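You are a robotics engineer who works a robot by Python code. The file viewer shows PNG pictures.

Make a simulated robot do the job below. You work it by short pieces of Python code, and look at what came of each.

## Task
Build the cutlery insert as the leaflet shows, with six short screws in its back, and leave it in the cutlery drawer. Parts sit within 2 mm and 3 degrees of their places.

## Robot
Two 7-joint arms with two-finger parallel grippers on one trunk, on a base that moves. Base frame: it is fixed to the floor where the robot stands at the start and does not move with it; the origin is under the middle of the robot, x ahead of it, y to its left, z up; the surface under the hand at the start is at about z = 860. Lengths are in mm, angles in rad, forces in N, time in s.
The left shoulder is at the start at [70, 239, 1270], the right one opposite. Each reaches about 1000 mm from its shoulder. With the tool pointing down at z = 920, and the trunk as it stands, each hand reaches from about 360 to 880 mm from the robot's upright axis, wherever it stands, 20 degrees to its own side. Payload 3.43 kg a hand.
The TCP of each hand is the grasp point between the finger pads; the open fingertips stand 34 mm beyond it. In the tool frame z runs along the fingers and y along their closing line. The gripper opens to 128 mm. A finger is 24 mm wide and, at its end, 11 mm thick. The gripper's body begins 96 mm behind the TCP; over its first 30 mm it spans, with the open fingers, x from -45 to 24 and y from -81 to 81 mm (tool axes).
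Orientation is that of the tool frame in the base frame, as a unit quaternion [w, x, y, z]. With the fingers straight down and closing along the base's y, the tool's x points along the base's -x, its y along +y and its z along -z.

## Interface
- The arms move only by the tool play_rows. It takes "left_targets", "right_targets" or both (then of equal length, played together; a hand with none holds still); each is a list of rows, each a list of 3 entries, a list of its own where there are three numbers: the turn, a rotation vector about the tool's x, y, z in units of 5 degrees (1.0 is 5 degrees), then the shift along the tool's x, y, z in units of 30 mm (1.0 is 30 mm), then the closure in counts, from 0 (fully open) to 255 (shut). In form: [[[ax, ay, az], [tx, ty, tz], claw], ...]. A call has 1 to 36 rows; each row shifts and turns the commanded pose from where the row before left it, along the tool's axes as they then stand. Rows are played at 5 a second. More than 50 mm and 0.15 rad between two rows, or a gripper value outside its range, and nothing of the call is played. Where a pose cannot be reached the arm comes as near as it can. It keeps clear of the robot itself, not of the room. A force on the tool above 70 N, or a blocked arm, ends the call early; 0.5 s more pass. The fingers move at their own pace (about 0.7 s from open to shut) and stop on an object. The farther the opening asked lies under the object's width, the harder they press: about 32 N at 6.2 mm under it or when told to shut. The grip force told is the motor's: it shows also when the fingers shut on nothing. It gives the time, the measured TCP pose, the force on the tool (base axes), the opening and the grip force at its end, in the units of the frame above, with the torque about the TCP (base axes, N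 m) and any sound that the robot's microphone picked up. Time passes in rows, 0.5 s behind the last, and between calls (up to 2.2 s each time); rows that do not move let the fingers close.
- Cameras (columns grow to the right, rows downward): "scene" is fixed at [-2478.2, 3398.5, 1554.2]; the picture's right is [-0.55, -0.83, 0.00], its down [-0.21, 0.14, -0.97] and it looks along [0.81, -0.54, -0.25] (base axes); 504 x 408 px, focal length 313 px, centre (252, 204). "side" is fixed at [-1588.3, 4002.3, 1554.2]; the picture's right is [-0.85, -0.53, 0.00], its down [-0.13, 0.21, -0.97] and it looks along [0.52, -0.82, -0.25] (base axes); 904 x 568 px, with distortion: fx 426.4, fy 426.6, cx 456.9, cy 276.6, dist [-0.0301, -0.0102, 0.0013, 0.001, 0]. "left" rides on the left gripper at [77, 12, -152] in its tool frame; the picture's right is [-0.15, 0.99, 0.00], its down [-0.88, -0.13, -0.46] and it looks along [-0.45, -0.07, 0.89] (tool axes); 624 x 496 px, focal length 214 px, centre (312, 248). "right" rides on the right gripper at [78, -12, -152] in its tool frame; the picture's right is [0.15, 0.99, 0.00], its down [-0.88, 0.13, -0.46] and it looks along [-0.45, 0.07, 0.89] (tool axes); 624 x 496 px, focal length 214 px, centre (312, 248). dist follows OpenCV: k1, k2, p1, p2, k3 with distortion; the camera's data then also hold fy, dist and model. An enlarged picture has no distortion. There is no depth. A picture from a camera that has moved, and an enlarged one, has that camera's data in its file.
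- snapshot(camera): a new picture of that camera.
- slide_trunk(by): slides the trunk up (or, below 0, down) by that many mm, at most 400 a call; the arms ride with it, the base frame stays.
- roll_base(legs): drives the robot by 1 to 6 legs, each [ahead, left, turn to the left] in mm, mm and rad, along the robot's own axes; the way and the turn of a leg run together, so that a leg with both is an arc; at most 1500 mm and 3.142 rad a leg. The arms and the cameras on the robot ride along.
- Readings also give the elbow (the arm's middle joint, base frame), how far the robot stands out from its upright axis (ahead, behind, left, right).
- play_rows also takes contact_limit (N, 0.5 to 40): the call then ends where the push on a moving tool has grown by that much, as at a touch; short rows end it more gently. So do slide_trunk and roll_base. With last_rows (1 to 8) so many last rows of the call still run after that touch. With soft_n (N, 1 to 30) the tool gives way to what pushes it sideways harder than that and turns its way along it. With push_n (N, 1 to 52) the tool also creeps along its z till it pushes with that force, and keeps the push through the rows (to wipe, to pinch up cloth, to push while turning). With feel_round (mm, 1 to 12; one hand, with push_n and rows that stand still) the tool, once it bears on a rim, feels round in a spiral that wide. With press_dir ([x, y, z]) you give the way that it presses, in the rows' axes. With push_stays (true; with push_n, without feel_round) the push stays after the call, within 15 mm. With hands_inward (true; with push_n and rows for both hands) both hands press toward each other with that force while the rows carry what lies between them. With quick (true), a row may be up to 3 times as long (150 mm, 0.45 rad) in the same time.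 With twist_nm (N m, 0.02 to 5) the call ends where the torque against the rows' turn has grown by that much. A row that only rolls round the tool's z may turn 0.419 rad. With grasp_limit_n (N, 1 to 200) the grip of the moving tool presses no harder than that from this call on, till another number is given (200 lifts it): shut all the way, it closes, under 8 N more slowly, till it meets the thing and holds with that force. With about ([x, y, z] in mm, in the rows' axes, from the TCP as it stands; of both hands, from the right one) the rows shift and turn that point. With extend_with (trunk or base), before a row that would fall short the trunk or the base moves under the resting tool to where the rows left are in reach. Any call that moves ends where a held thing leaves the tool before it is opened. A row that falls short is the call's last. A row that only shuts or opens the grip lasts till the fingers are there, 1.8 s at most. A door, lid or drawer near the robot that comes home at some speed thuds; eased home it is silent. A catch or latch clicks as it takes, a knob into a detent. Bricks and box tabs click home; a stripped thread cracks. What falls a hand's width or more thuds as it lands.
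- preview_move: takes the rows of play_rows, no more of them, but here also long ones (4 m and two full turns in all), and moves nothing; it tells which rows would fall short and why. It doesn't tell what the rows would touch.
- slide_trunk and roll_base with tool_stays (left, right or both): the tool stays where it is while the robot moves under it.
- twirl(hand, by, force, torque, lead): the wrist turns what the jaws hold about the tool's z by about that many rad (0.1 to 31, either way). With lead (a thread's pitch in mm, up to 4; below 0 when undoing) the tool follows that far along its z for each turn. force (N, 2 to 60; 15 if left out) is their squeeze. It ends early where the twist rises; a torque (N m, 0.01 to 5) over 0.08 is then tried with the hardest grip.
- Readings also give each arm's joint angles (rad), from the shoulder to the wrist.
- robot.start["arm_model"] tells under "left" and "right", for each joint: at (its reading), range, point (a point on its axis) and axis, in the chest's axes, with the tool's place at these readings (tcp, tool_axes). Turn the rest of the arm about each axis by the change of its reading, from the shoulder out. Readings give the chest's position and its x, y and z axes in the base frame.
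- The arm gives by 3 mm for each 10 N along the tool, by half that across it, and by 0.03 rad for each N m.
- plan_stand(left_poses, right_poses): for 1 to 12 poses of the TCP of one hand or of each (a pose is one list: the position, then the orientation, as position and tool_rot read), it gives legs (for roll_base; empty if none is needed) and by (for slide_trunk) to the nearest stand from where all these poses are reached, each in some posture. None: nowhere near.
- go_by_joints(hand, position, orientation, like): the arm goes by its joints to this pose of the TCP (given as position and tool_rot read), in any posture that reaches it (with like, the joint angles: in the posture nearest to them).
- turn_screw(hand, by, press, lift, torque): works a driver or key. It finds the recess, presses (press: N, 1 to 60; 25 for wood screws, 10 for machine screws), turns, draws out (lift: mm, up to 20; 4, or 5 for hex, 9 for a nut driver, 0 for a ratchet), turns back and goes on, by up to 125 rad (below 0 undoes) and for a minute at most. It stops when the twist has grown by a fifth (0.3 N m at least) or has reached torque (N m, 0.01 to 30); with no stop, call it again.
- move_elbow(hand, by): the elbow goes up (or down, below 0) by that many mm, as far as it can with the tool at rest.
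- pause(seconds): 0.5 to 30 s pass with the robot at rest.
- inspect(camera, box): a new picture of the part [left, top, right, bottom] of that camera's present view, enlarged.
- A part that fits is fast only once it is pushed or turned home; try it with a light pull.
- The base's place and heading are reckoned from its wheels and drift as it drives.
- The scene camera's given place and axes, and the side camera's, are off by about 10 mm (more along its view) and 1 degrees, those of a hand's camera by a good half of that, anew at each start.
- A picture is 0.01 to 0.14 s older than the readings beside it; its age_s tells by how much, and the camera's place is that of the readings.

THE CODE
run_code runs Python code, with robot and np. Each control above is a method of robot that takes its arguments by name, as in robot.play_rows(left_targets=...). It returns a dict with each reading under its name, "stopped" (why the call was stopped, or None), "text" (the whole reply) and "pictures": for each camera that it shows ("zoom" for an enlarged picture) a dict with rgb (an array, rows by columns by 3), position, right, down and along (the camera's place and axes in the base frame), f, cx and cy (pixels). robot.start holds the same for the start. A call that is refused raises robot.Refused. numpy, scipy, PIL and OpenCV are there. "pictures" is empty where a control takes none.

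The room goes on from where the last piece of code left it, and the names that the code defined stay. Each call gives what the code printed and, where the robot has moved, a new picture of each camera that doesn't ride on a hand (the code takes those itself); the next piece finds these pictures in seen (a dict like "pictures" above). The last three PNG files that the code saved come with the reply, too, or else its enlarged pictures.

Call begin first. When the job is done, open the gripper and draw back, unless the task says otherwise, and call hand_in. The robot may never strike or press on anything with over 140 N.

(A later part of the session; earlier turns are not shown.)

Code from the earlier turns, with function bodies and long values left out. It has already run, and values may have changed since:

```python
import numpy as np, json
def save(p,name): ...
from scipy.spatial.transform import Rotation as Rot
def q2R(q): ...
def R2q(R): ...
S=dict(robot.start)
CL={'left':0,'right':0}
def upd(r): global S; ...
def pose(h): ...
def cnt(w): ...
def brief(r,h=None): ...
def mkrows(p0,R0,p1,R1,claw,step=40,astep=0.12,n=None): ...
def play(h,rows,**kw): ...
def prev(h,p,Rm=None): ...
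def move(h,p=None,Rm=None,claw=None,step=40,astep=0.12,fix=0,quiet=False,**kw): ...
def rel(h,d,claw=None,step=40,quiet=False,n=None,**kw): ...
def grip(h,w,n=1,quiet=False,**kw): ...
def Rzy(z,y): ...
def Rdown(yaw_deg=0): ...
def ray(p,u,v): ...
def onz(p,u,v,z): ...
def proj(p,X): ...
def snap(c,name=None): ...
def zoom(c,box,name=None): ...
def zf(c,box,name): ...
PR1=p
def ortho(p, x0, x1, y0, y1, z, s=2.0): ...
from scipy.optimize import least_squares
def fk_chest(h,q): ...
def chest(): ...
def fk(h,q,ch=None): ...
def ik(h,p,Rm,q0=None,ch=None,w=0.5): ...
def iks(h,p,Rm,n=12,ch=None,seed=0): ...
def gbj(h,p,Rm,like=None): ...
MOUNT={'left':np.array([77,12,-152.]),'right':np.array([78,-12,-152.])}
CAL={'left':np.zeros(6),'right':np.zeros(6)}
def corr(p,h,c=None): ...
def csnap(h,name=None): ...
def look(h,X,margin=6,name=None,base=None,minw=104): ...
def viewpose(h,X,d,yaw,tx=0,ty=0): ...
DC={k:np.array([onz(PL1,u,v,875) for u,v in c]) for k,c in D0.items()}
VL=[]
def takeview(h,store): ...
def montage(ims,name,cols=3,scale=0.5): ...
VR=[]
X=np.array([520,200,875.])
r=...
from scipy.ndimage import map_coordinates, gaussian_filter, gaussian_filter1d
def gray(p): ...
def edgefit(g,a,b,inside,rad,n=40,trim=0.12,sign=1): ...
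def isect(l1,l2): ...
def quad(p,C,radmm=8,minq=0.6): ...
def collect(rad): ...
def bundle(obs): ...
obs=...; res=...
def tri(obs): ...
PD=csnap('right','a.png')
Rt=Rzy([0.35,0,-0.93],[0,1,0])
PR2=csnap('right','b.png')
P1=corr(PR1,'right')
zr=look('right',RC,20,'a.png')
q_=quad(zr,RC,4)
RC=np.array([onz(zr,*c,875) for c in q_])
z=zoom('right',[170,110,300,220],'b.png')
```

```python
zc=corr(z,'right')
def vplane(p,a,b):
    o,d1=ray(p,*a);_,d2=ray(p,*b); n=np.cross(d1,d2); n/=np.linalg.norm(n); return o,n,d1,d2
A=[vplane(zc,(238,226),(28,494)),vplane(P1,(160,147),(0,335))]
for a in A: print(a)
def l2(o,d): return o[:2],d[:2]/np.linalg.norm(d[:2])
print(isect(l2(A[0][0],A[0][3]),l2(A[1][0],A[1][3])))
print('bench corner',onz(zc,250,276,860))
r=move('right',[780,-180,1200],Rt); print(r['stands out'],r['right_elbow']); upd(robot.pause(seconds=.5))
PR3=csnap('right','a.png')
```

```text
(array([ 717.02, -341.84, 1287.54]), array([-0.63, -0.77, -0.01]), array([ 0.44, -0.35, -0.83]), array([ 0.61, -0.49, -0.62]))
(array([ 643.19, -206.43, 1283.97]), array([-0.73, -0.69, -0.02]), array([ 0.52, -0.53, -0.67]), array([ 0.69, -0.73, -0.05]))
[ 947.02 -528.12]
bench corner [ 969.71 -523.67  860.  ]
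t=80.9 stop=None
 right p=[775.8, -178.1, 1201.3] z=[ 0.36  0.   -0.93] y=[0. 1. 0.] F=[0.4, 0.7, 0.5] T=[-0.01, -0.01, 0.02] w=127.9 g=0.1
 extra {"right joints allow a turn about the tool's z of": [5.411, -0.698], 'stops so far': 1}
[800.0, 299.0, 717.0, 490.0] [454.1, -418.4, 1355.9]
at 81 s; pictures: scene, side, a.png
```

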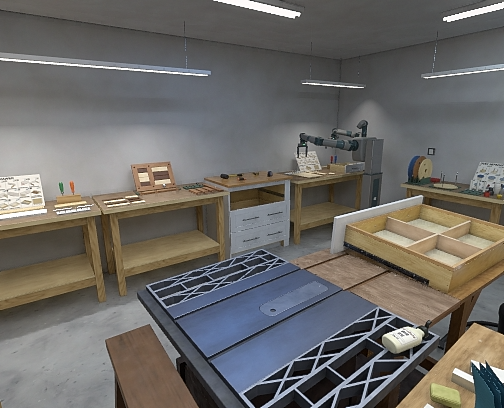

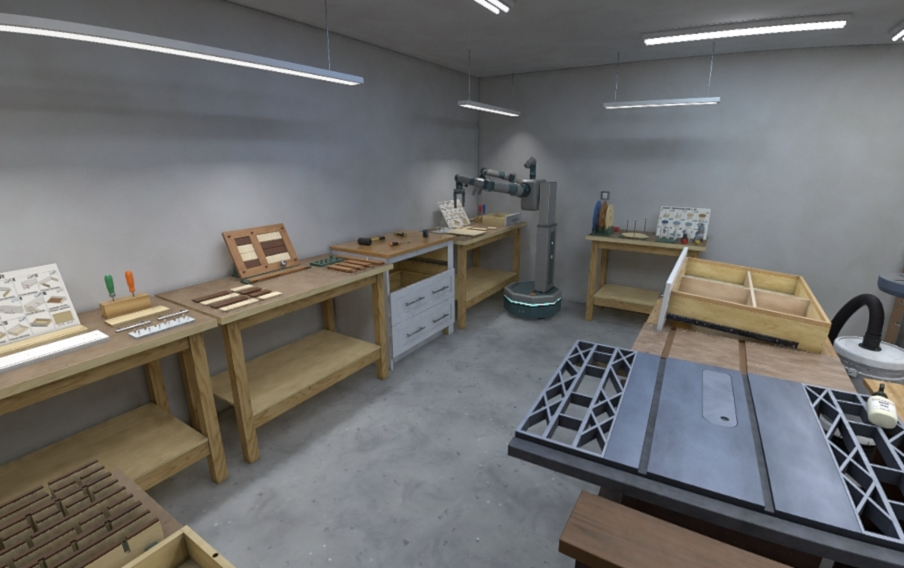

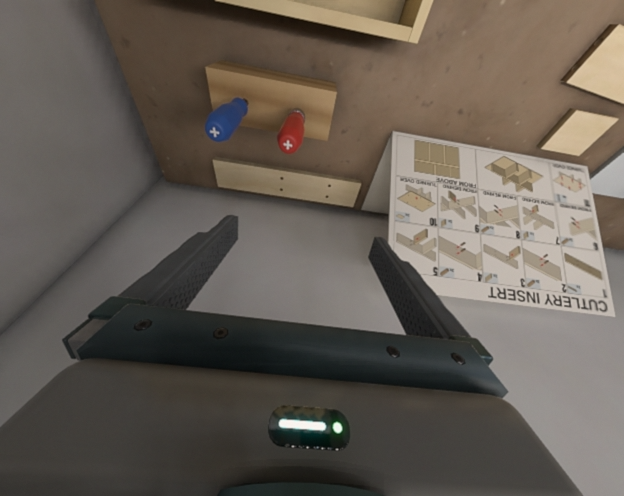

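```python
za=corr(zoom('right',[0,150,200,340],'a.png'),'right')
zs=zoom('side',[465,185,505,235],'b.png')
def totool(p,h=None):
    # tool pose from a picture's nominal camera pose
    h=h or p['h']; raw=p.get('raw',p)
    A=np.column_stack([raw['right'],raw['down'],raw['along']]); Rm=A@CAMT[h].T
    U,_,V=np.linalg.svd(Rm); Rm=U@V
    return np.array(raw['position'])-Rm@MOUNT[h],Rm
CAMT={}
for h,VV in(('left',VL),('right',VR)):
    Ms=[];ps=[]
    for v in VV:
        raw=v['base']['raw'];A=np.column_stack([raw['right'],raw['down'],raw['along']]);p0,R0=v['pose']
        Ms.append(R0.T@A);ps.append(R0.T@(raw['position']-p0))
    U,_,V=np.linalg.svd(np.mean(Ms,0));CAMT[h]=U@V;MOUNT[h]=np.mean(ps,0);print(h,MOUNT[h],np.std(ps,0),np.round(CAMT[h],4).tolist())
def intool(p):
    p0,R0=totool(p); q=dict(p); q['position']=R0.T@(p['position']-p0)
    for k in('right','down','along'): q[k]=R0.T@p[k]
    return q
def onplane(p,u,v,n,d):
    o,dd=ray(p,u,v); n=np.array(n,float); return o+dd*(d-o@n)/(dd@n)
T=intool(corr(PR3,'right'))
for uv in [(80,358),(507,393),(125,305),(470,340)]: print(uv,onplane(T,*uv,[1,0,0],24))
for uv in [(236,215),(377,237)]: print(uv,onplane(T,*uv,[1,0,0],12))
```

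```text
left [  77.37   10.45 -152.93] [1.01 0.68 0.56] [[-0.1473, -0.8808, -0.45], [0.9891, -0.131, -0.0674], [0.0005, -0.4551, 0.8905]]
right [  77.52  -11.85 -152.52] [1.5  1.13 0.65] [[0.1468, -0.8803, -0.4511], [0.9892, 0.131, 0.0664], [0.0006, -0.4559, 0.89]]
(80, 358) [  24.    -63.67 -120.83]
(507, 393) [  24.     61.77 -120.34]
(125, 305) [  24.    -67.03 -100.52]
(470, 340) [  24.     63.69 -100.15]
(236, 215) [ 12.   -70.38  36.33]
(377, 237) [12.   65.78 28.97]
at 81 s; pictures: a.png, b.png
```

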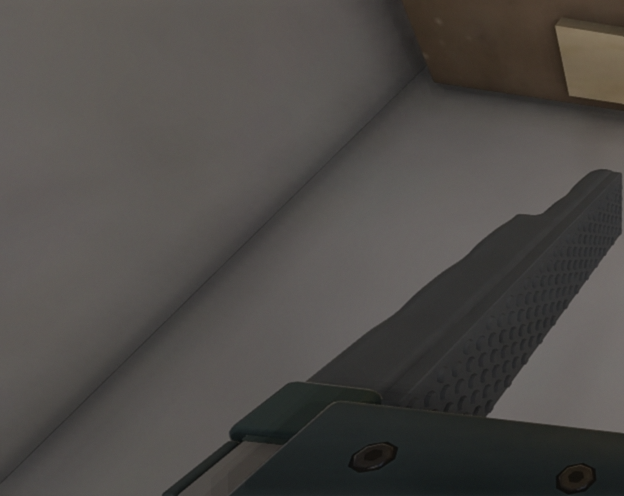

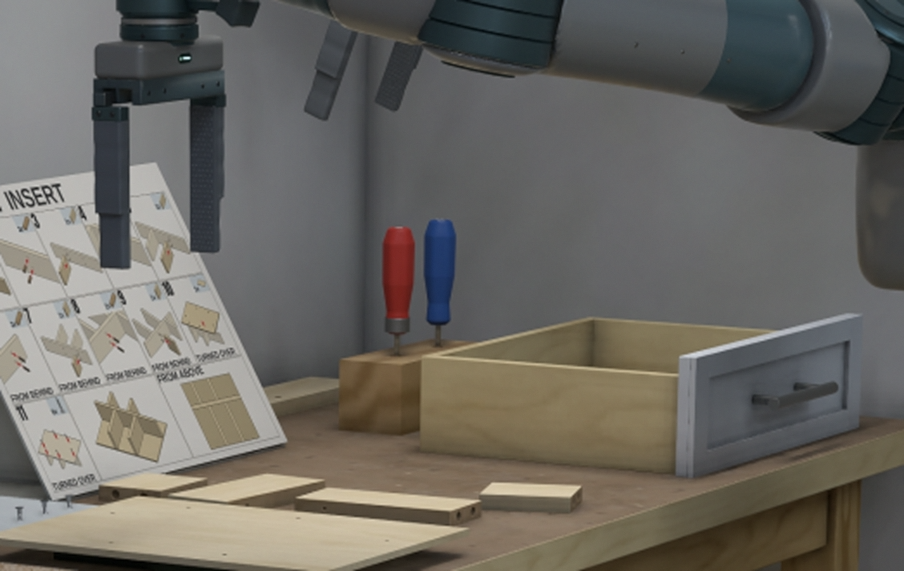

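```python
a3=vplane(za,(422,68),(0,484))
print(a3)
ub=proj(zs,[749.4,-299.1,1058]);ur=proj(zs,[749.9,-214.3,1058]);print(ub,ur)
du=440.5-ub[0]; print(du,398.5-ur[0])
o,d=ray(zs,366-du,200)
for a in (a3,A0:=vplane(zc,(238,226),(28,494))): print(isect(l2(o,d),l2(a[0],a[3])))
for i in range(4):
    r=upd(robot.pause(seconds=.5)); p=snap('right'); p2=snap('right'); print(r['right_position'],r['right_tool_rot'],p['position'],p2['position'],p['along'].tolist(),r['chest position'])
```

```text
(array([ 637.97, -187.83, 1318.52]), array([-0.74, -0.67, -0.  ]), array([ 0.48, -0.52, -0.7 ]), array([ 0.67, -0.73, -0.17]))
[455.41 320.91] [413.8  328.29]
-14.912863050115902 -15.296183267186393
[ 992.29 -574.84]
[ 981.85 -556.33]
[775.7, -178.1, 1201.4] [0.184, 0.001, 0.983, 0.002] [ 647.7 -190.2 1314.9] [ 647.7 -190.2 1314.9] [0.7419, 0.0688, -0.6669] [5.1, 1.5, 1266.9]
[775.7, -178.2, 1201.4] [0.184, 0.001, 0.983, 0.002] [ 647.7 -190.2 1314.8] [ 647.7 -190.2 1314.8] [0.7419, 0.0687, -0.6669] [5.1, 1.5, 1266.9]
[775.7, -178.2, 1201.4] [0.184, 0.001, 0.983, 0.002] [ 647.7 -190.2 1314.8] [ 647.7 -190.2 1314.8] [0.7419, 0.0687, -0.6669] [5.1, 1.5, 1266.9]
[775.7, -178.1, 1201.4] [0.184, 0.001, 0.983, 0.002] [ 647.7 -190.2 1314.8] [ 647.7 -190.2 1314.8] [0.7419, 0.0687, -0.6669] [5.1, 1.5, 1266.9]
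at 83 s; pictures: scene, side
```

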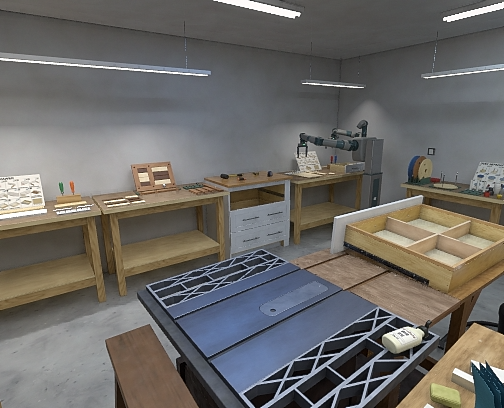

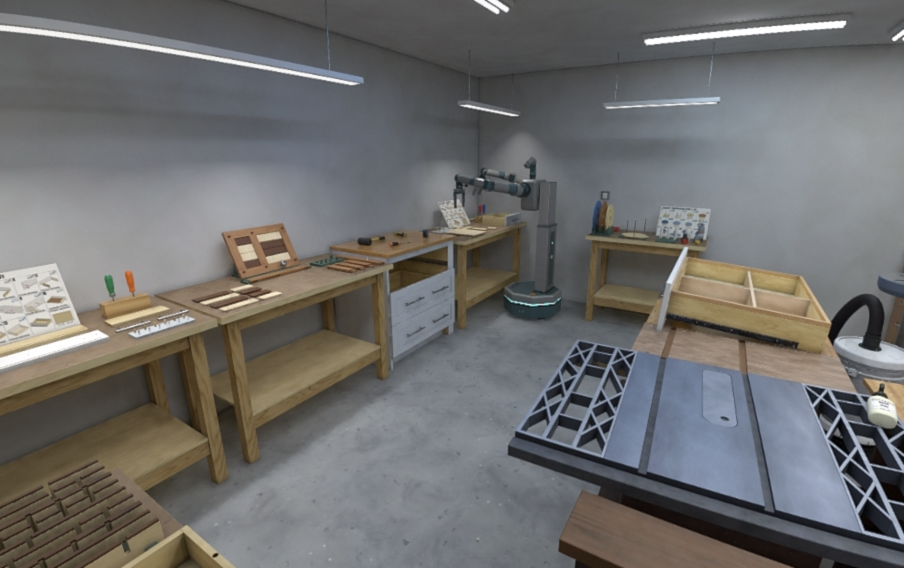

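```python
for h,VV in(('left',VL),('right',VR)):
    for v in VV:
        raw=v['base']['raw'];p0,R0=v['pose']
        zs_=[z['raw']['position'] for z in v['z'].values()]
        A=np.column_stack([raw['right'],raw['down'],raw['along']])
        print(h,R0.T@(raw['position']-p0),np.round(1000*Rot.from_matrix(R0.T@A@CAMT[h].T).as_rotvec(),1),np.abs(np.array(zs_)-raw['position']).max().round(2),raw['age_s'])
def chest_at(x,y,hd,z=1270):
    Cc=Rot.from_rotvec([0,0,hd]).as_matrix(); return np.array([x,y,z])+Cc@np.array([5,0,0]),Cc
for hd in (30,45,60):
  for yaw in (-90,90):
    q,e,ea=ik('right',np.array([900,-223,896.]),Rdown(yaw),[1.7,0.3,-1.6,1,-1.5,1.4,-1.0 if yaw<0 else -3],chest_at(0,0,np.radians(hd),1220)); print(hd,yaw,q,round(e,1),fk('right',q,chest_at(0,0,np.radians(hd),1220))[2][3])
```

```text
left [  75.65    9.25 -152.73] [0.7 0.3 0.4] 0.0 0.027
left [  78.63   10.23 -152.54] [ 0.1 -0.6  0.4] 0.0 0.041
left [  77.35   10.33 -152.66] [ 1.4 -1.1 -0.1] 0.0 0.037
left [  77.52   10.5  -152.03] [-1.4  0.5 -0.7] 0.0 0.042
left [  76.19   10.18 -153.77] [-0.6  0.5  1.5] 0.0 0.033
left [  77.98   11.18 -153.33] [ 0.1  1.1 -1.6] 0.0 0.04
left [  78.29   11.5  -153.43] [-0.2 -0.7  0.1] 0.0 0.045
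right [  80.25  -11.94 -152.11] [ 0.2 -3.5 -0.5] 0.0 0.05
right [  78.31  -11.71 -152.92] [-1.   0.8  0.8] 0.0 0.054
right [  77.83  -12.81 -153.56] [-3.6  0.8  1.3] 0.0 0.026
right [  77.84   -9.84 -152.51] [ 0.7  0.2 -0.4] 0.0 0.051
right [  79.23  -11.19 -151.85] [3.1 0.8 0.1] 0.0 0.038
right [  76.12  -12.63 -152.64] [ 0.3  2.  -1.3] 0.0 0.048
right [  76.47  -10.45 -151.24] [-0.6 -0.3 -1.3] 0.0 0.037
right [  75.53  -12.48 -152.96] [ 2.5 -1.6 -0.6] 0.0 0.042
right [  76.1   -13.63 -152.86] [-1.5  0.8  1.9] 0.0 0.051
30 -90 [ 1.47  0.96 -1.69  0.84 -1.48  1.39 -1.17] 0.0 [ 582.59 -323.77 1190.74]
30 90 [ 1.91  1.02 -2.56  1.66 -2.05  0.81 -2.99] 90.4 [ 563.1  -362.29 1275.69]
45 -90 [ 1.49  1.39 -1.76  1.07 -1.46  1.34 -1.12] 0.0 [ 590.49 -337.42 1205.92]
45 90 [ 1.96  1.39 -2.56  1.71 -2.14  0.99 -2.99] 108.6 [ 585.6  -345.7  1232.18]
60 -90 [ 1.54  1.77 -1.83  1.13 -1.44  1.31 -1.18] 0.0 [ 586.07 -318.8  1213.37]
60 90 [-0.8   2.09 -0.93  1.13 -2.85 -0.82 -1.99] 0.0 [ 651.62 -123.25 1338.75]
at 83 s; pictures: none, as the robot has not moved
```

```python
MOUNT={'left':np.array([77.5,11.5,-152.3]),'right':np.array([77.5,-11.5,-152.3])}
def roll(legs,**kw):
    r=upd(robot.roll_base(legs=legs,**kw)); brief(r); print(r['robot x, y, heading'],r['stands out']); return r
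move('right',[680,-230,1200],Rdown(-45),quiet=True); print(S['stands out'])
move('left',[480,450,1200],Rdown(0),quiet=True)
r=roll([[-25,0,0],[0,0,0.785]])
```

```text
[745.0, 299.0, 716.0, 528.0]
t=90.3 stop=None
 left p=[0.3, 656.2, 1198.0] z=[-0. -0. -1.] y=[-0.7   0.71 -0.  ] F=[0.1, -0.2, 1.0] T=[0.02, 0.02, 0.02] w=128.0 g=0.1
 right p=[619.8, 313.6, 1199.3] z=[ 0. -0. -1.] y=[ 0.  1. -0.] F=[0.2, -0.6, 0.1] T=[0.0, 0.01, -0.03] w=127.9 g=0.1
 extra {'stops so far': 1}
[-26.6, 2.1, 0.777] [746.0, 299.0, 716.0, 529.0]
at 90 s; pictures: scene, side
```

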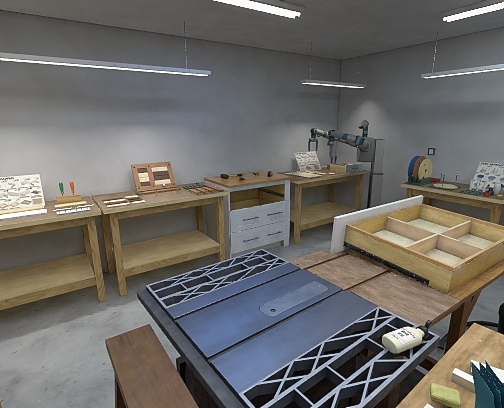

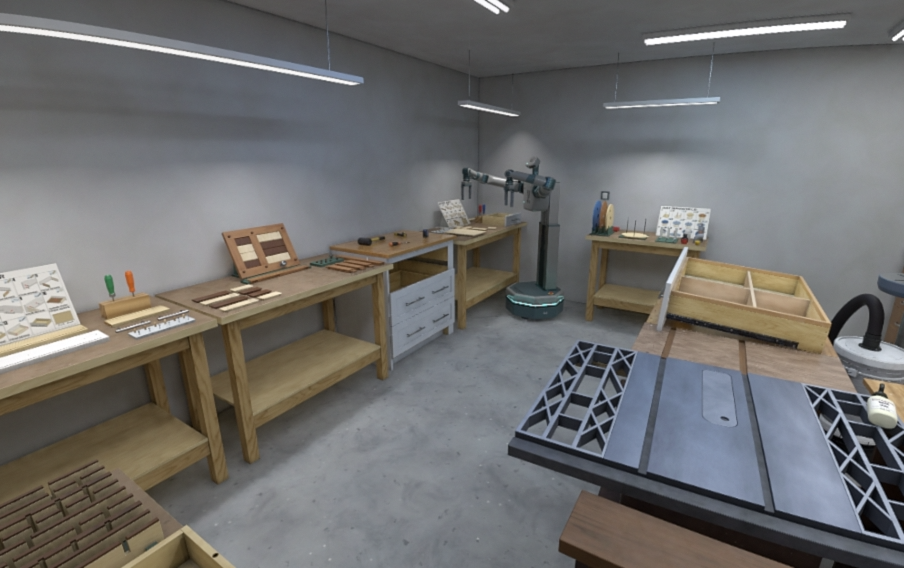

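```python
def st(h): print('  q',S[h+'_joint angles'],'elbow',S[h+'_elbow'],'out',S['stands out'])
for p,yaw in [([700,50,1230],-45),([800,-130,1230],-90),([880,-210,1170],-90)]:
    t=prev('right',p,Rdown(yaw)); print(t)
    if 'every' not in t: break
    move('right',p,Rdown(yaw)); st('right')
upd(robot.pause(seconds=1)); P=csnap('right','a.png')
```

```text
every row is in reach
t=92.3 stop=None
 right p=[705.7, 49.4, 1231.8] z=[-0.    0.01 -1.  ] y=[0.71 0.71 0.  ] F=[-0.2, 0.6, 0.1] T=[0.0, -0.02, 0.03] w=127.9 g=0.1
 extra {"right joints allow a turn about the tool's z of": [4.014, -1.92], 'stops so far': 1}
  q [1.963, 1.141, -1.571, 1.651, -1.372, 1.902, -1.037] elbow [592.0, -253.2, 1350.1] out [636.0, 299.0, 716.0, 686.0]
every row is in reach
t=94.3 stop=None
 right p=[795.1, -131.2, 1229.5] z=[ 0.   -0.01 -1.  ] y=[1. 0. 0.] F=[0.0, 0.2, -0.5] T=[0.02, -0.03, -0.04] w=127.9 g=0.1
 extra {"right joints allow a turn about the tool's z of": [3.665, -2.269], 'stops so far': 1}
  q [2.021, 1.354, -1.585, 1.4, -1.553, 2.007, -0.747] elbow [562.0, -336.5, 1322.0] out [559.0, 299.0, 715.0, 736.0]
every row is in reach
t=96.6 stop=None
 right p=[882.0, -208.0, 1167.7] z=[-0.01 -0.   -1.  ] y=[ 1.   -0.01 -0.01] F=[-0.4, -0.4, 0.9] T=[0.0, -0.03, 0.0] w=127.9 g=0.2
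 extra {"right joints allow a turn about the tool's z of": [4.014, -1.745], 'stops so far': 1}
  q [1.916, 1.316, -1.632, 0.991, -1.651, 1.848, -1.124] elbow [573.9, -317.8, 1318.1] out [569.0, 299.0, 715.0, 851.0]
at 98 s; pictures: scene, side, a.png
```

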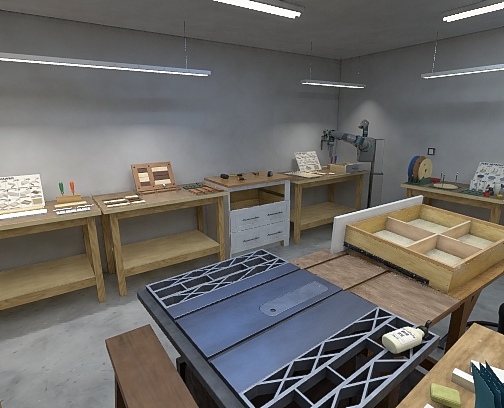

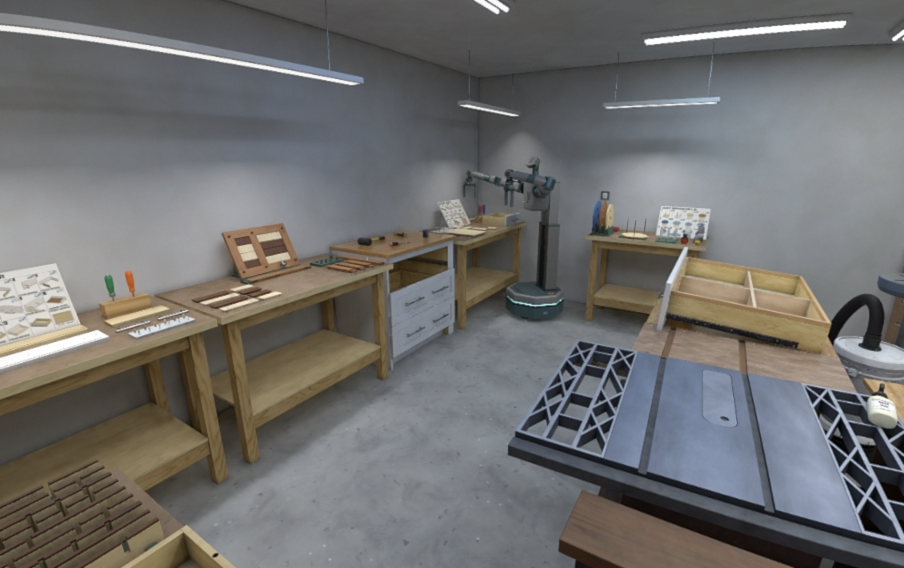

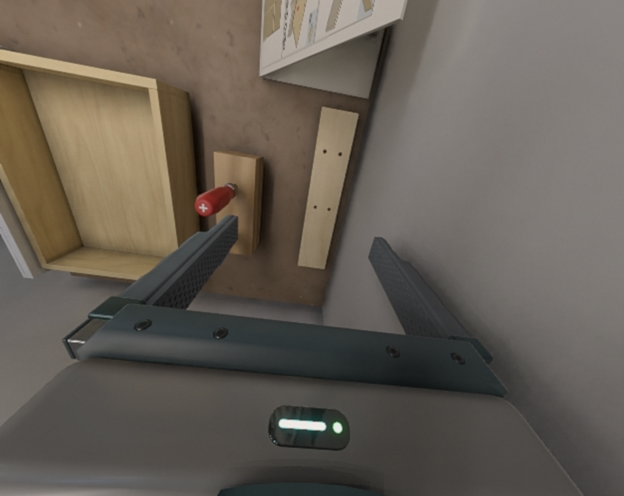

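```python
def measure_quad(h,C,z,name=None,rads=(8,2.5),margin=14):
    zr=look(h,C,margin,name)
    for rad in rads:
        q_=quad(zr,C,rad,0.45)
        C=np.array([onz(zr,*c,z) if c is not None else C[i] for i,c in enumerate(q_)])
    return C,zr,[c is not None for c in q_]
RC2,zr,ok=measure_quad('right',np.array([onz(P,u,v,875) for u,v in[(298,265),(322,107),(358,113),(324,268)]]),875,'a.png')
print(RC2,ok,RC2-RC)
zw=corr(zoom('right',[280,240,384,323],'b.png'),'right')
```

```text
[[ 877.71 -402.44  875.  ]
 [ 884.69  -68.07  875.  ]
 [ 951.93  -69.42  875.  ]
 [ 945.34 -403.84  875.  ]] [True, True, True, True] [[ -8.25 -12.27   0.  ]
 [ -4.91 -12.47   0.  ]
 [ -5.18 -13.53   0.  ]
 [ -7.72 -13.02   0.  ]]
at 98 s; pictures: a.png, b.png
```

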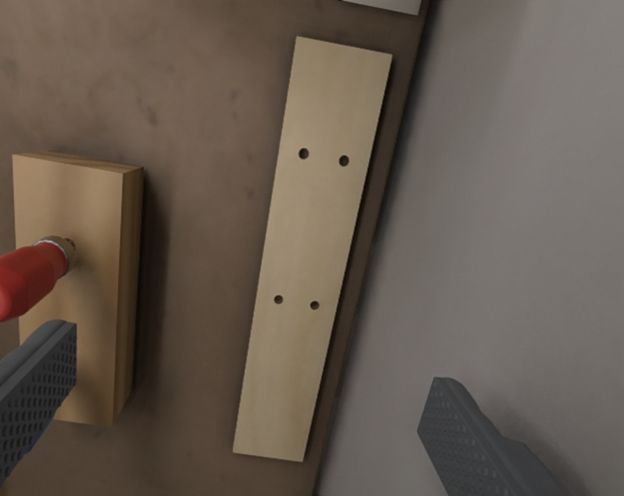

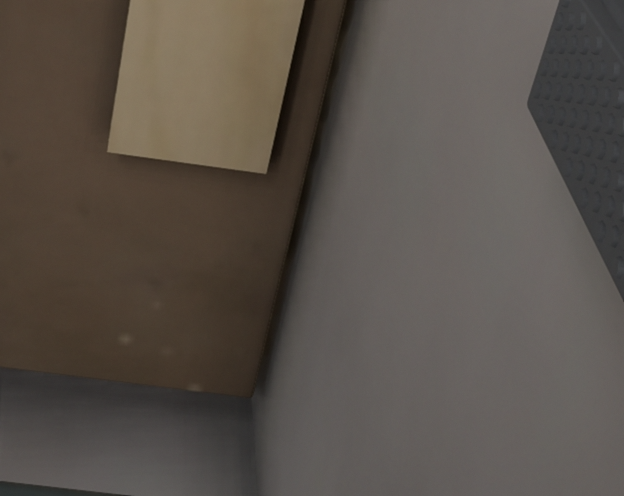

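```python
o,d=ray(zw,257,470); print('wall x',o+d*(-575-o[1])/d[1])
Rg=Rdown(-91.17)
print(prev('right',[888,-245,897],Rg))
move('right',[886,-245,1100],Rg,fix=1); st('right')
r=move('right',[887,-245,950],Rg,contact_limit=6); st('right')
upd(robot.pause(seconds=1)); P=csnap('right','a.png')
```

```text
wall x [ 969.64 -575.    868.44]
every row is in reach
t=99.5 stop=None
 right p=[886.7, -245.3, 1099.3] z=[ 0.  0. -1.] y=[ 1.   -0.02 -0.  ] F=[-0.8, -1.1, 0.4] T=[0.03, -0.02, 0.0] w=127.9 g=0.2
 extra {"right joints allow a turn about the tool's z of": [4.189, -1.745], 'stops so far': 1}
  q [1.789, 1.389, -1.646, 0.997, -1.613, 1.707, -1.171] elbow [560.0, -342.2, 1289.4] out [545.0, 299.0, 715.0, 882.0]
t=106.0 stop=None
 right p=[885.7, -246.2, 952.0] z=[ 0.  0. -1.] y=[ 1.   -0.02  0.  ] F=[0.2, 0.2, -0.6] T=[-0.04, 0.0, 0.0] w=127.9 g=0.0
 extra {"right joints allow a turn about the tool's z of": [4.189, -1.745], 'stops so far': 1}
  q [1.468, 1.381, -1.721, 0.988, -1.445, 1.346, -1.178] elbow [564.2, -338.9, 1262.8] out [544.0, 299.0, 715.0, 881.0]
at 107 s; pictures: scene, side, a.png
```

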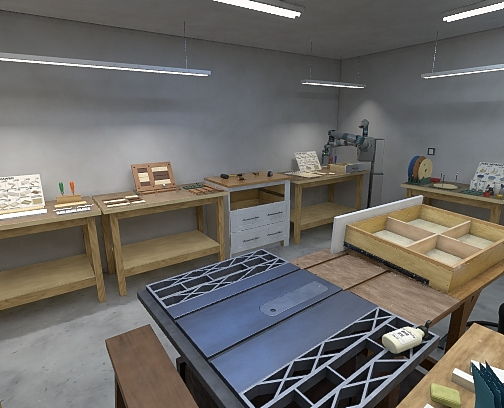

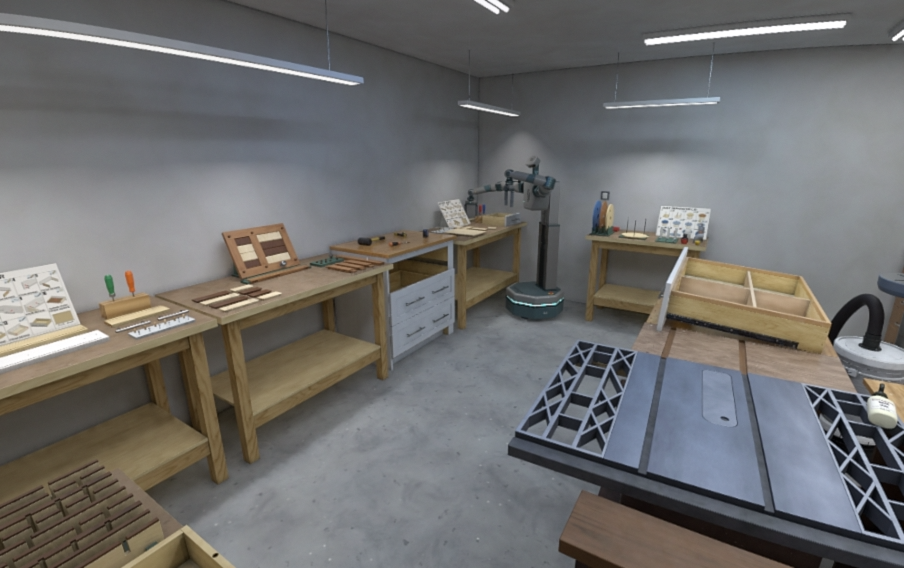

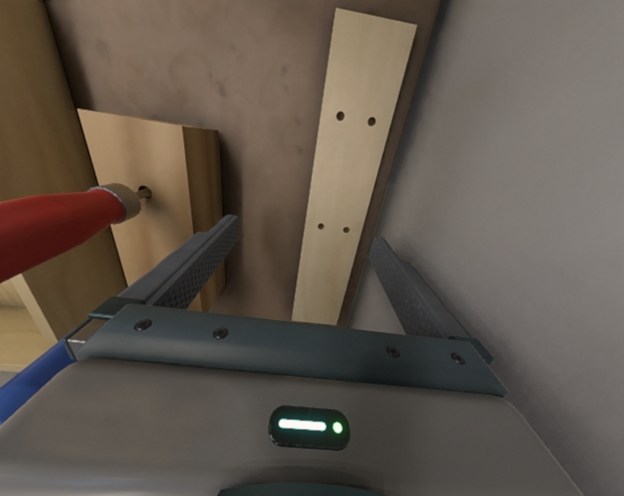

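```python
def edge3(p,A,B,inside,z,radmm=4,sign=1):
    g=gray(p); sc=p['f']/(((np.array(A)+B)/2-p['position'])@p['along'])
    l=edgefit(g,proj(p,A),proj(p,B),proj(p,inside),max(4,radmm*sc),sign=sign)
    if l is None: return None
    a=onz(p,*(l[0]-l[1]*50),z);b=onz(p,*(l[0]+l[1]*50),z); t=(b-a)/np.linalg.norm(b-a)
    if t@(np.array(B)-A)<0: t=-t
    return (a+b)/2,t,l[2]
zz=corr(zoom('right',[270,150,420,270],'a.png'),'right')
e=edge3(zz,[950,-190,875],np.array([948,-290,875]),[915,-240,875],875); print(e)
p0,R0=totool(zz); print(p0,R0.T@(e[0]-p0),R0.T@e[1])
r=rel('right',[2.5,0,-35],contact_limit=5)
```

```text
(array([ 949.15, -235.94,  875.  ]), array([-0.02, -1.  ,  0.  ]), np.float64(1.0))
[ 884.08 -246.1   951.31] [11.42 64.76 76.39] [-1.  0. -0.]
t=109.0 stop=None
 right p=[888.2, -246.1, 915.9] z=[ 0.  0. -1.] y=[ 1.   -0.02 -0.  ] F=[0.1, 0.2, 0.6] T=[0.0, 0.0, 0.01] w=127.9 g=0.1
 extra {"right joints allow a turn about the tool's z of": [4.189, -1.745], 'stops so far': 1}
at 109 s; pictures: scene, side, a.png
```

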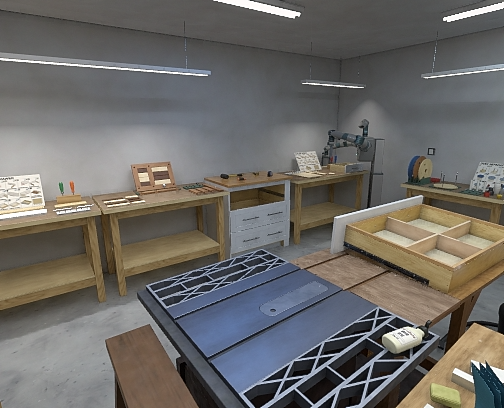

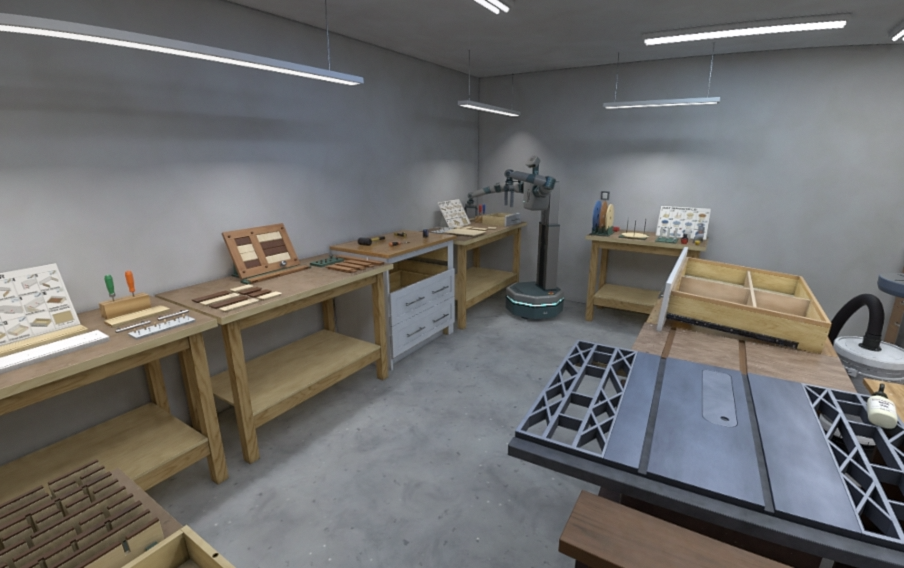

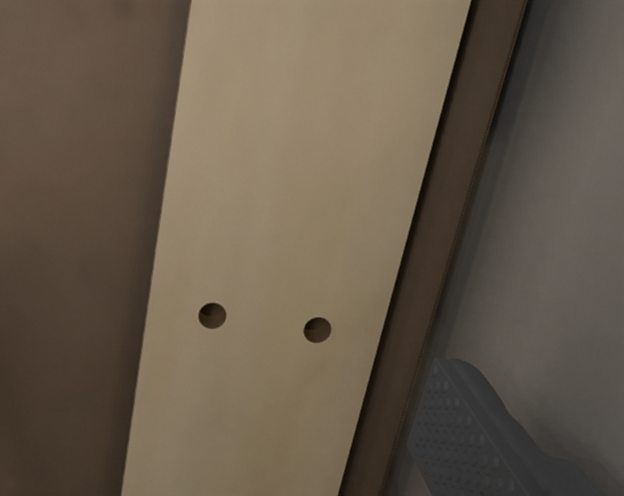

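```python
rel('right',[1.2,0,-2],quiet=True)
r=rel('right',[0,0,-24],step=1.5,contact_limit=4)
print(r['text'][:0]); upd(robot.pause(seconds=.6)); brief(S,'right')
P=csnap('right','a.png')
```

```text
t=113.7 stop=stopped in row 16 (right hand): the force on the tool changed by as much as was asked; the commanded pose now lies on the row's line, as far along as the tool got
 right p=[892.6, -246.9, 893.4] z=[ 0.  0. -1.] y=[ 1.   -0.02  0.  ] F=[-0.1, 0.3, 1.8] T=[-0.01, -0.08, -0.03] w=127.9 g=0.0
 extra {"right joints allow a turn about the tool's z of": [4.189, -1.745], 'stops so far': 1, 'stopped in row 16 (right hand)': "the force on the tool changed by as much as was asked; the commanded pose now lies on the row's line, as far along as the tool got"}

t=114.3 stop=None
 right p=[892.7, -246.6, 893.4] z=[ 0.  0. -1.] y=[ 1.   -0.02  0.  ] F=[-0.6, -0.3, 1.2] T=[0.0, -0.07, -0.04] w=127.8 g=0.0
 extra {'stops so far': 1}
at 114 s; pictures: scene, side, a.png
```

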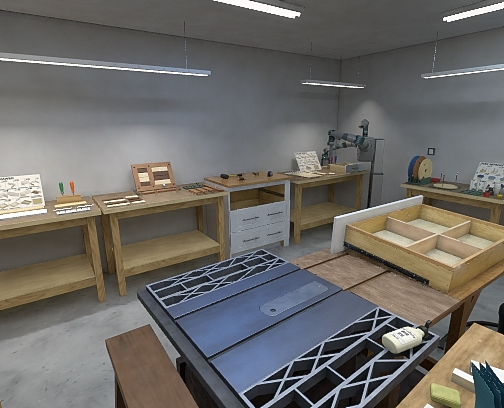

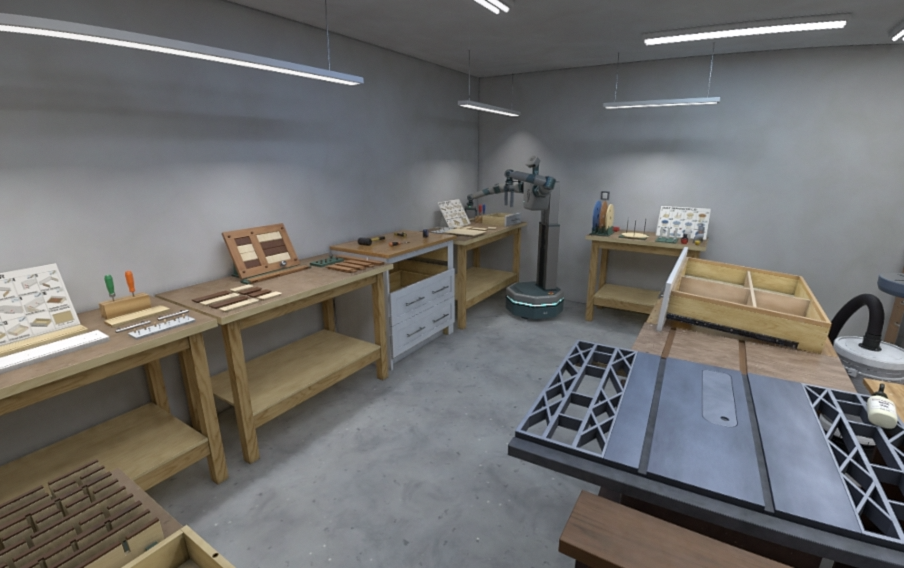

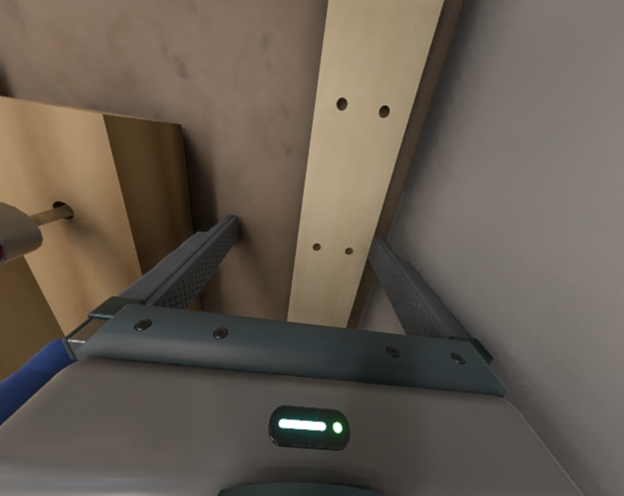

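```python
def gripto(h,w1,n=8,quiet=False,**kw):
    c0=CL[h];c1=cnt(w1)
    rows=[[[0,0,0],[0,0,0],float(c0+(c1-c0)*(k+1)/n)] for k in range(n)]+[[[0,0,0],[0,0,0],c1]]*2
    r=play(h,rows,**kw)
    if not quiet: brief(r,h)
    return r
_brief=brief
def brief(r,h=None):
    hs=[h] if h else ['left','right']
    s='t=%.1f stop=%s'%(r['t'],str(r['stopped'])[:90])
    for k in hs:
        Rm=q2R(r[k+'_tool_rot'])
        s+='\n %s p=%s z=%s y=%s F=%s T=%s w=%s g=%s'%(k,r[k+'_position'],np.round(Rm[:,2],3).tolist(),np.round(Rm[:,1],3).tolist(),r[k+'_force'],r[k+'_wrist_torque'],r[k+'_width'],r[k+'_gripper_force'])
    known=('position','tool_rot','force','wrist_torque','width','gripper_force','joint angles','elbow')
    extra={k:v for k,v in r.items() if not any(k==a+'_'+b for a in('left','right') for b in known) and k not in('t','stopped','text','pictures','trunk travel left (down, up)','robot x, y, heading','stands out','chest position','chest axes') and 'joints allow' not in k and not k.startswith('stopped in') and not (k=='stops so far' and v==NST)}
    if extra: s+='\n extra '+str(extra)
    print(s)
NST=1
rel('right',[-1,0,1.8],quiet=True)
gripto('right',62,12); gripto('right',50,2)
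r=rel('right',[0,0,30],step=8)
P=csnap('right','a.png')
```

```text
t=119.8 stop=None
 right p=[890.7, -248.2, 896.0] z=[0.003, -0.0, -1.0] y=[1.0, -0.02, 0.003] F=[-0.1, 0.3, 0.4] T=[-0.07, 0.03, -0.03] w=65.8 g=19.2
 extra {'left_mean force': [-0.12, 0.01, 0.03], 'right_mean force': [0.24, 0.08, 0.19]}
t=120.8 stop=None
 right p=[891.1, -248.6, 894.6] z=[0.001, -0.001, -1.0] y=[1.0, -0.02, 0.001] F=[-0.7, 0.1, 0.1] T=[0.02, -0.02, 0.05] w=65.7 g=31.9
 extra {'left_mean force': [-0.01, -0.2, -0.21], 'right_mean force': [-0.25, -0.21, 0.07]}
t=122.1 stop=None
 right p=[889.5, -249.4, 924.6] z=[0.001, -0.001, -1.0] y=[1.0, -0.02, 0.001] F=[-0.4, -0.2, -1.2] T=[-0.02, 0.0, 0.03] w=65.7 g=31.4
at 122 s; pictures: scene, side, a.png
```

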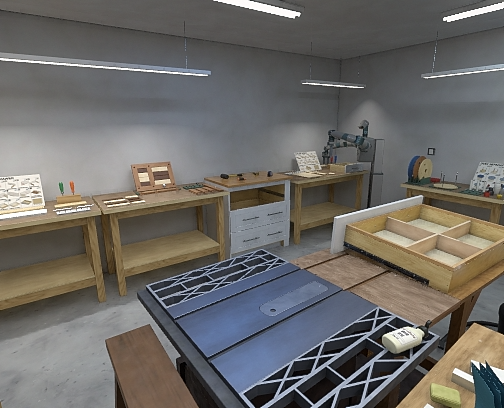

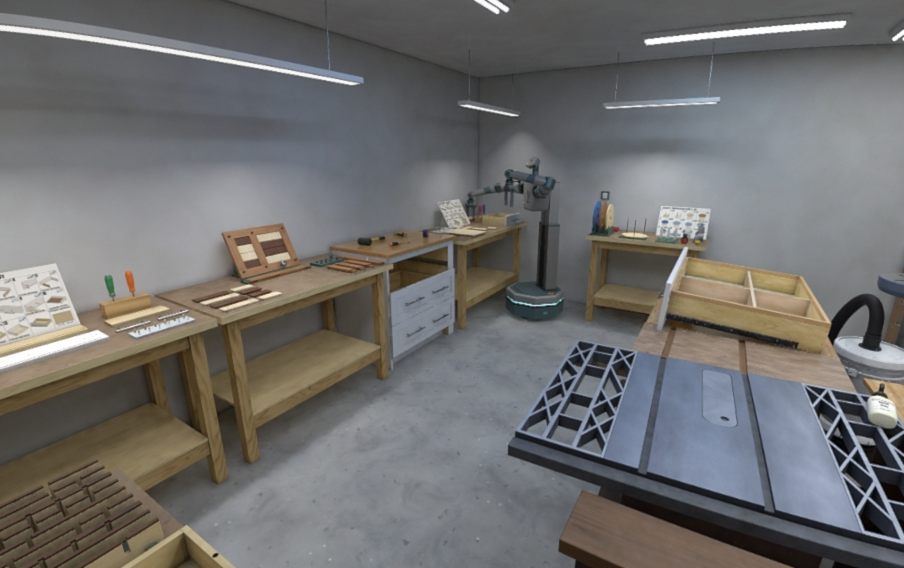

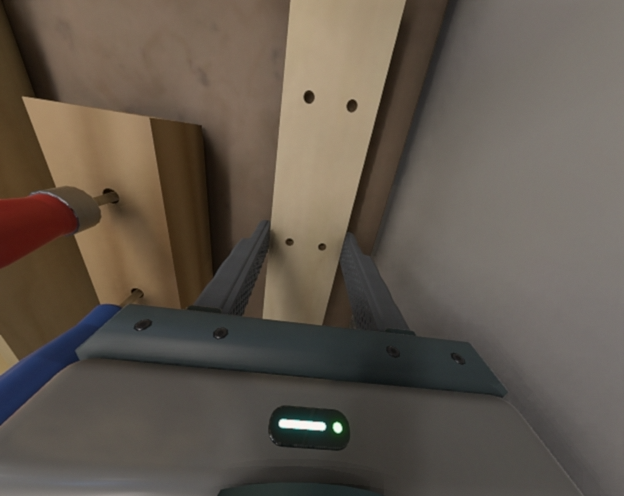

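```python
move('right',[886,-249,1140],Rg,step=25,quiet=True); st('right')
for p in ([820,-235,1150],[720,-100,1150],[620,100,1150]):
    t=prev('right',p,Rg)
    if 'every' not in t: print(t); break
    r=move('right',p,Rg,step=30); st('right')
```

```text
q [1.843, 1.372, -1.578, 0.972, -1.677, 1.813, -1.185] elbow [564.3, -336.7, 1297.2] out [542.0, 299.0, 714.0, 879.0]
t=126.6 stop=None
 right p=[821.5, -236.3, 1149.2] z=[-0.001, 0.001, -1.0] y=[1.0, -0.02, -0.001] F=[0.5, 0.1, -0.9] T=[-0.02, 0.03, 0.02] w=65.7 g=31.3
  q [1.855, 1.511, -1.536, 1.321, -1.635, 1.881, -0.972] elbow [534.0, -384.6, 1283.4] out [534.0, 299.0, 714.0, 826.0]
t=128.5 stop=None
 right p=[721.9, -95.7, 1150.5] z=[-0.003, 0.0, -1.0] y=[1.0, -0.02, -0.003] F=[-0.2, 0.2, -2.0] T=[-0.03, 0.04, 0.04] w=65.7 g=31.8
  q [1.78, 1.464, -1.473, 1.772, -1.484, 1.866, -0.45] elbow [543.8, -367.7, 1290.4] out [533.0, 299.0, 715.0, 729.0]
t=131.4 stop=None
 right p=[618.6, 99.5, 1148.6] z=[-0.001, 0.001, -1.0] y=[1.0, -0.02, -0.001] F=[0.6, 0.5, -2.0] T=[-0.05, -0.02, 0.02] w=65.7 g=31.5
  q [1.805, 1.112, -1.539, 1.946, -1.384, 1.754, 0.082] elbow [603.3, -234.7, 1321.0] out [597.0, 299.0, 716.0, 683.0]
at 131 s; pictures: scene, side
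```

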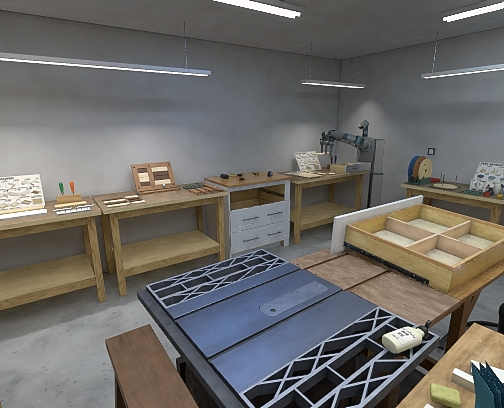

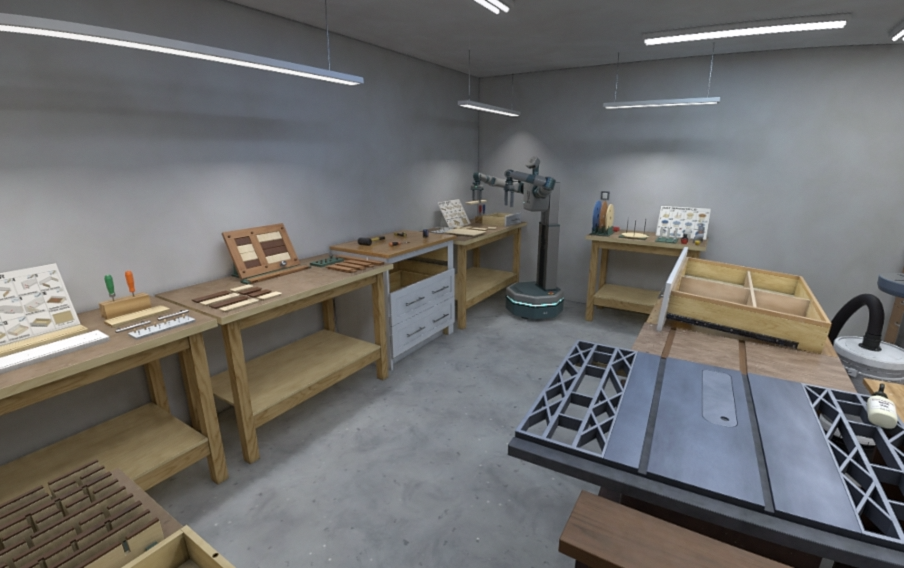

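```python
r=move('right',[560,300,1150],Rdown(-60),step=30); st('right')
x,y,hd=S['robot x, y, heading']
d=np.array([-25-x,200-y]); c,s_=np.cos(hd),np.sin(hd)
r=roll([[float(c*d[0]+s_*d[1]),float(-s_*d[0]+c*d[1]),0],[0,0,float(-hd)]])
x,y,hd=S['robot x, y, heading']
r=roll([[float(-5-x),0,0]])
P=csnap('right','a.png'); P=csnap('left','b.png')
```

```text
t=133.6 stop=None
 right p=[561.8, 297.0, 1153.6] z=[0.007, 0.005, -1.0] y=[0.87, 0.494, 0.009] F=[0.3, -0.1, -2.3] T=[-0.01, -0.04, -0.01] w=65.7 g=31.7
  q [1.773, 0.644, -1.536, 1.67, -1.405, 1.705, -0.272] elbow [606.4, -37.1, 1339.0] out [695.0, 299.0, 716.0, 543.0]
t=137.4 stop=None
 left p=[451.6, 649.2, 1197.1] z=[-0.006, 0.0, -1.0] y=[0.002, 1.0, -0.0] F=[0.0, 0.6, 0.0] T=[-0.03, 0.01, 0.01] w=128.0 g=0.2
 right p=[602.4, 0.7, 1154.0] z=[0.001, -0.004, -1.0] y=[0.966, -0.258, 0.002] F=[-0.1, -0.3, -1.8] T=[-0.08, 0.01, 0.0] w=65.7 g=31.1
[-24.8, 197.8, 0.002] [697.0, 299.0, 717.0, 541.0]
t=139.1 stop=None
 left p=[470.5, 649.0, 1197.9] z=[-0.004, 0.0, -1.0] y=[0.002, 1.0, -0.0] F=[-0.4, 0.3, -0.2] T=[0.01, 0.02, -0.02] w=128.0 g=0.1
 right p=[621.1, -1.3, 1155.1] z=[0.004, -0.002, -1.0] y=[0.966, -0.258, 0.004] F=[0.2, -0.1, -1.8] T=[-0.04, 0.01, 0.02] w=65.7 g=31.8
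[-5.7, 198.1, -0.001] [696.0, 299.0, 717.0, 542.0]
at 139 s; pictures: scene, side, a.png, b.png
```

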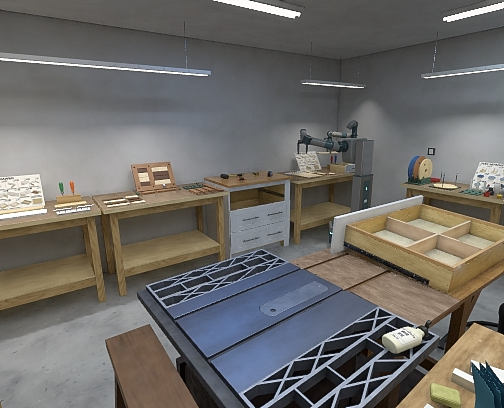

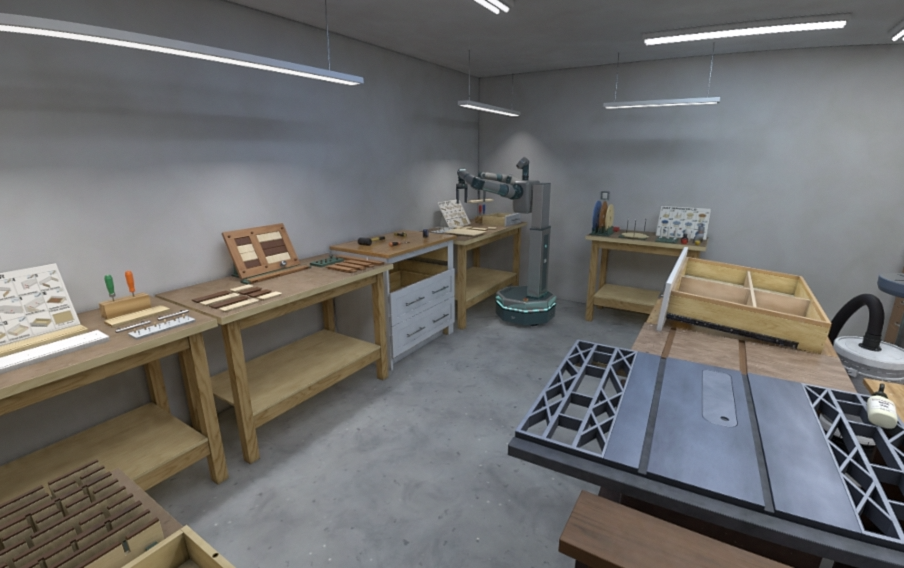

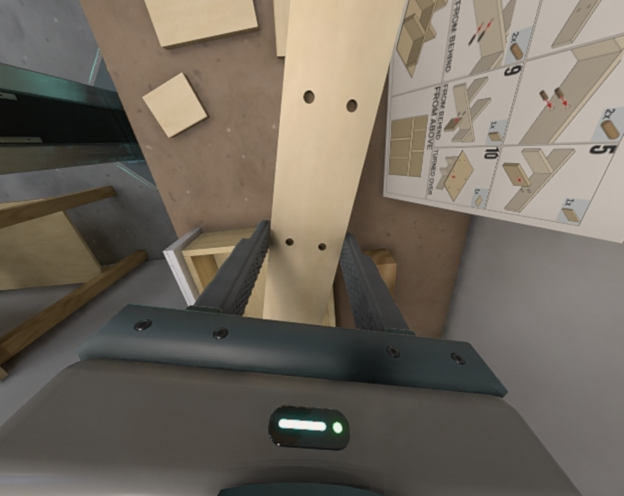

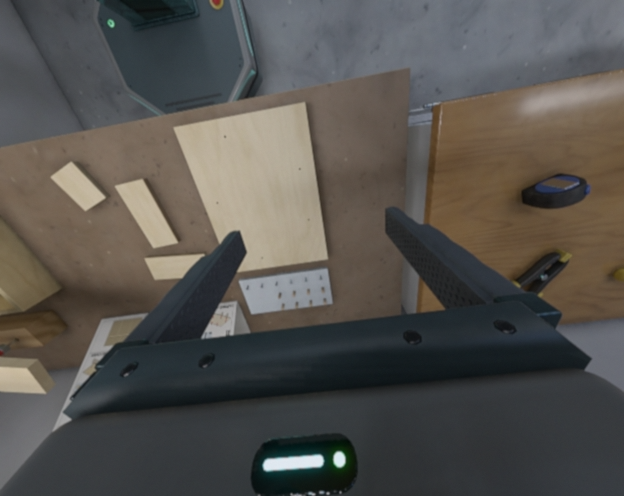

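```python
RH_r=Rzy([0,1,0],[1,0,0]); RH_l=Rzy([0,-1,0],[1,0,0])
print(RH_r,RH_l)
print(prev('right',[540,150,1150],RH_r)); print(prev('left',[540,380,1190],RH_l))
```

```text
[[0. 1. 0.]
 [0. 0. 1.]
 [1. 0. 0.]] [[ 0.  1.  0.]
 [ 0.  0. -1.]
 [-1.  0.  0.]]
every row is in reach
every row is in reach
at 139 s; pictures: scene, side
```

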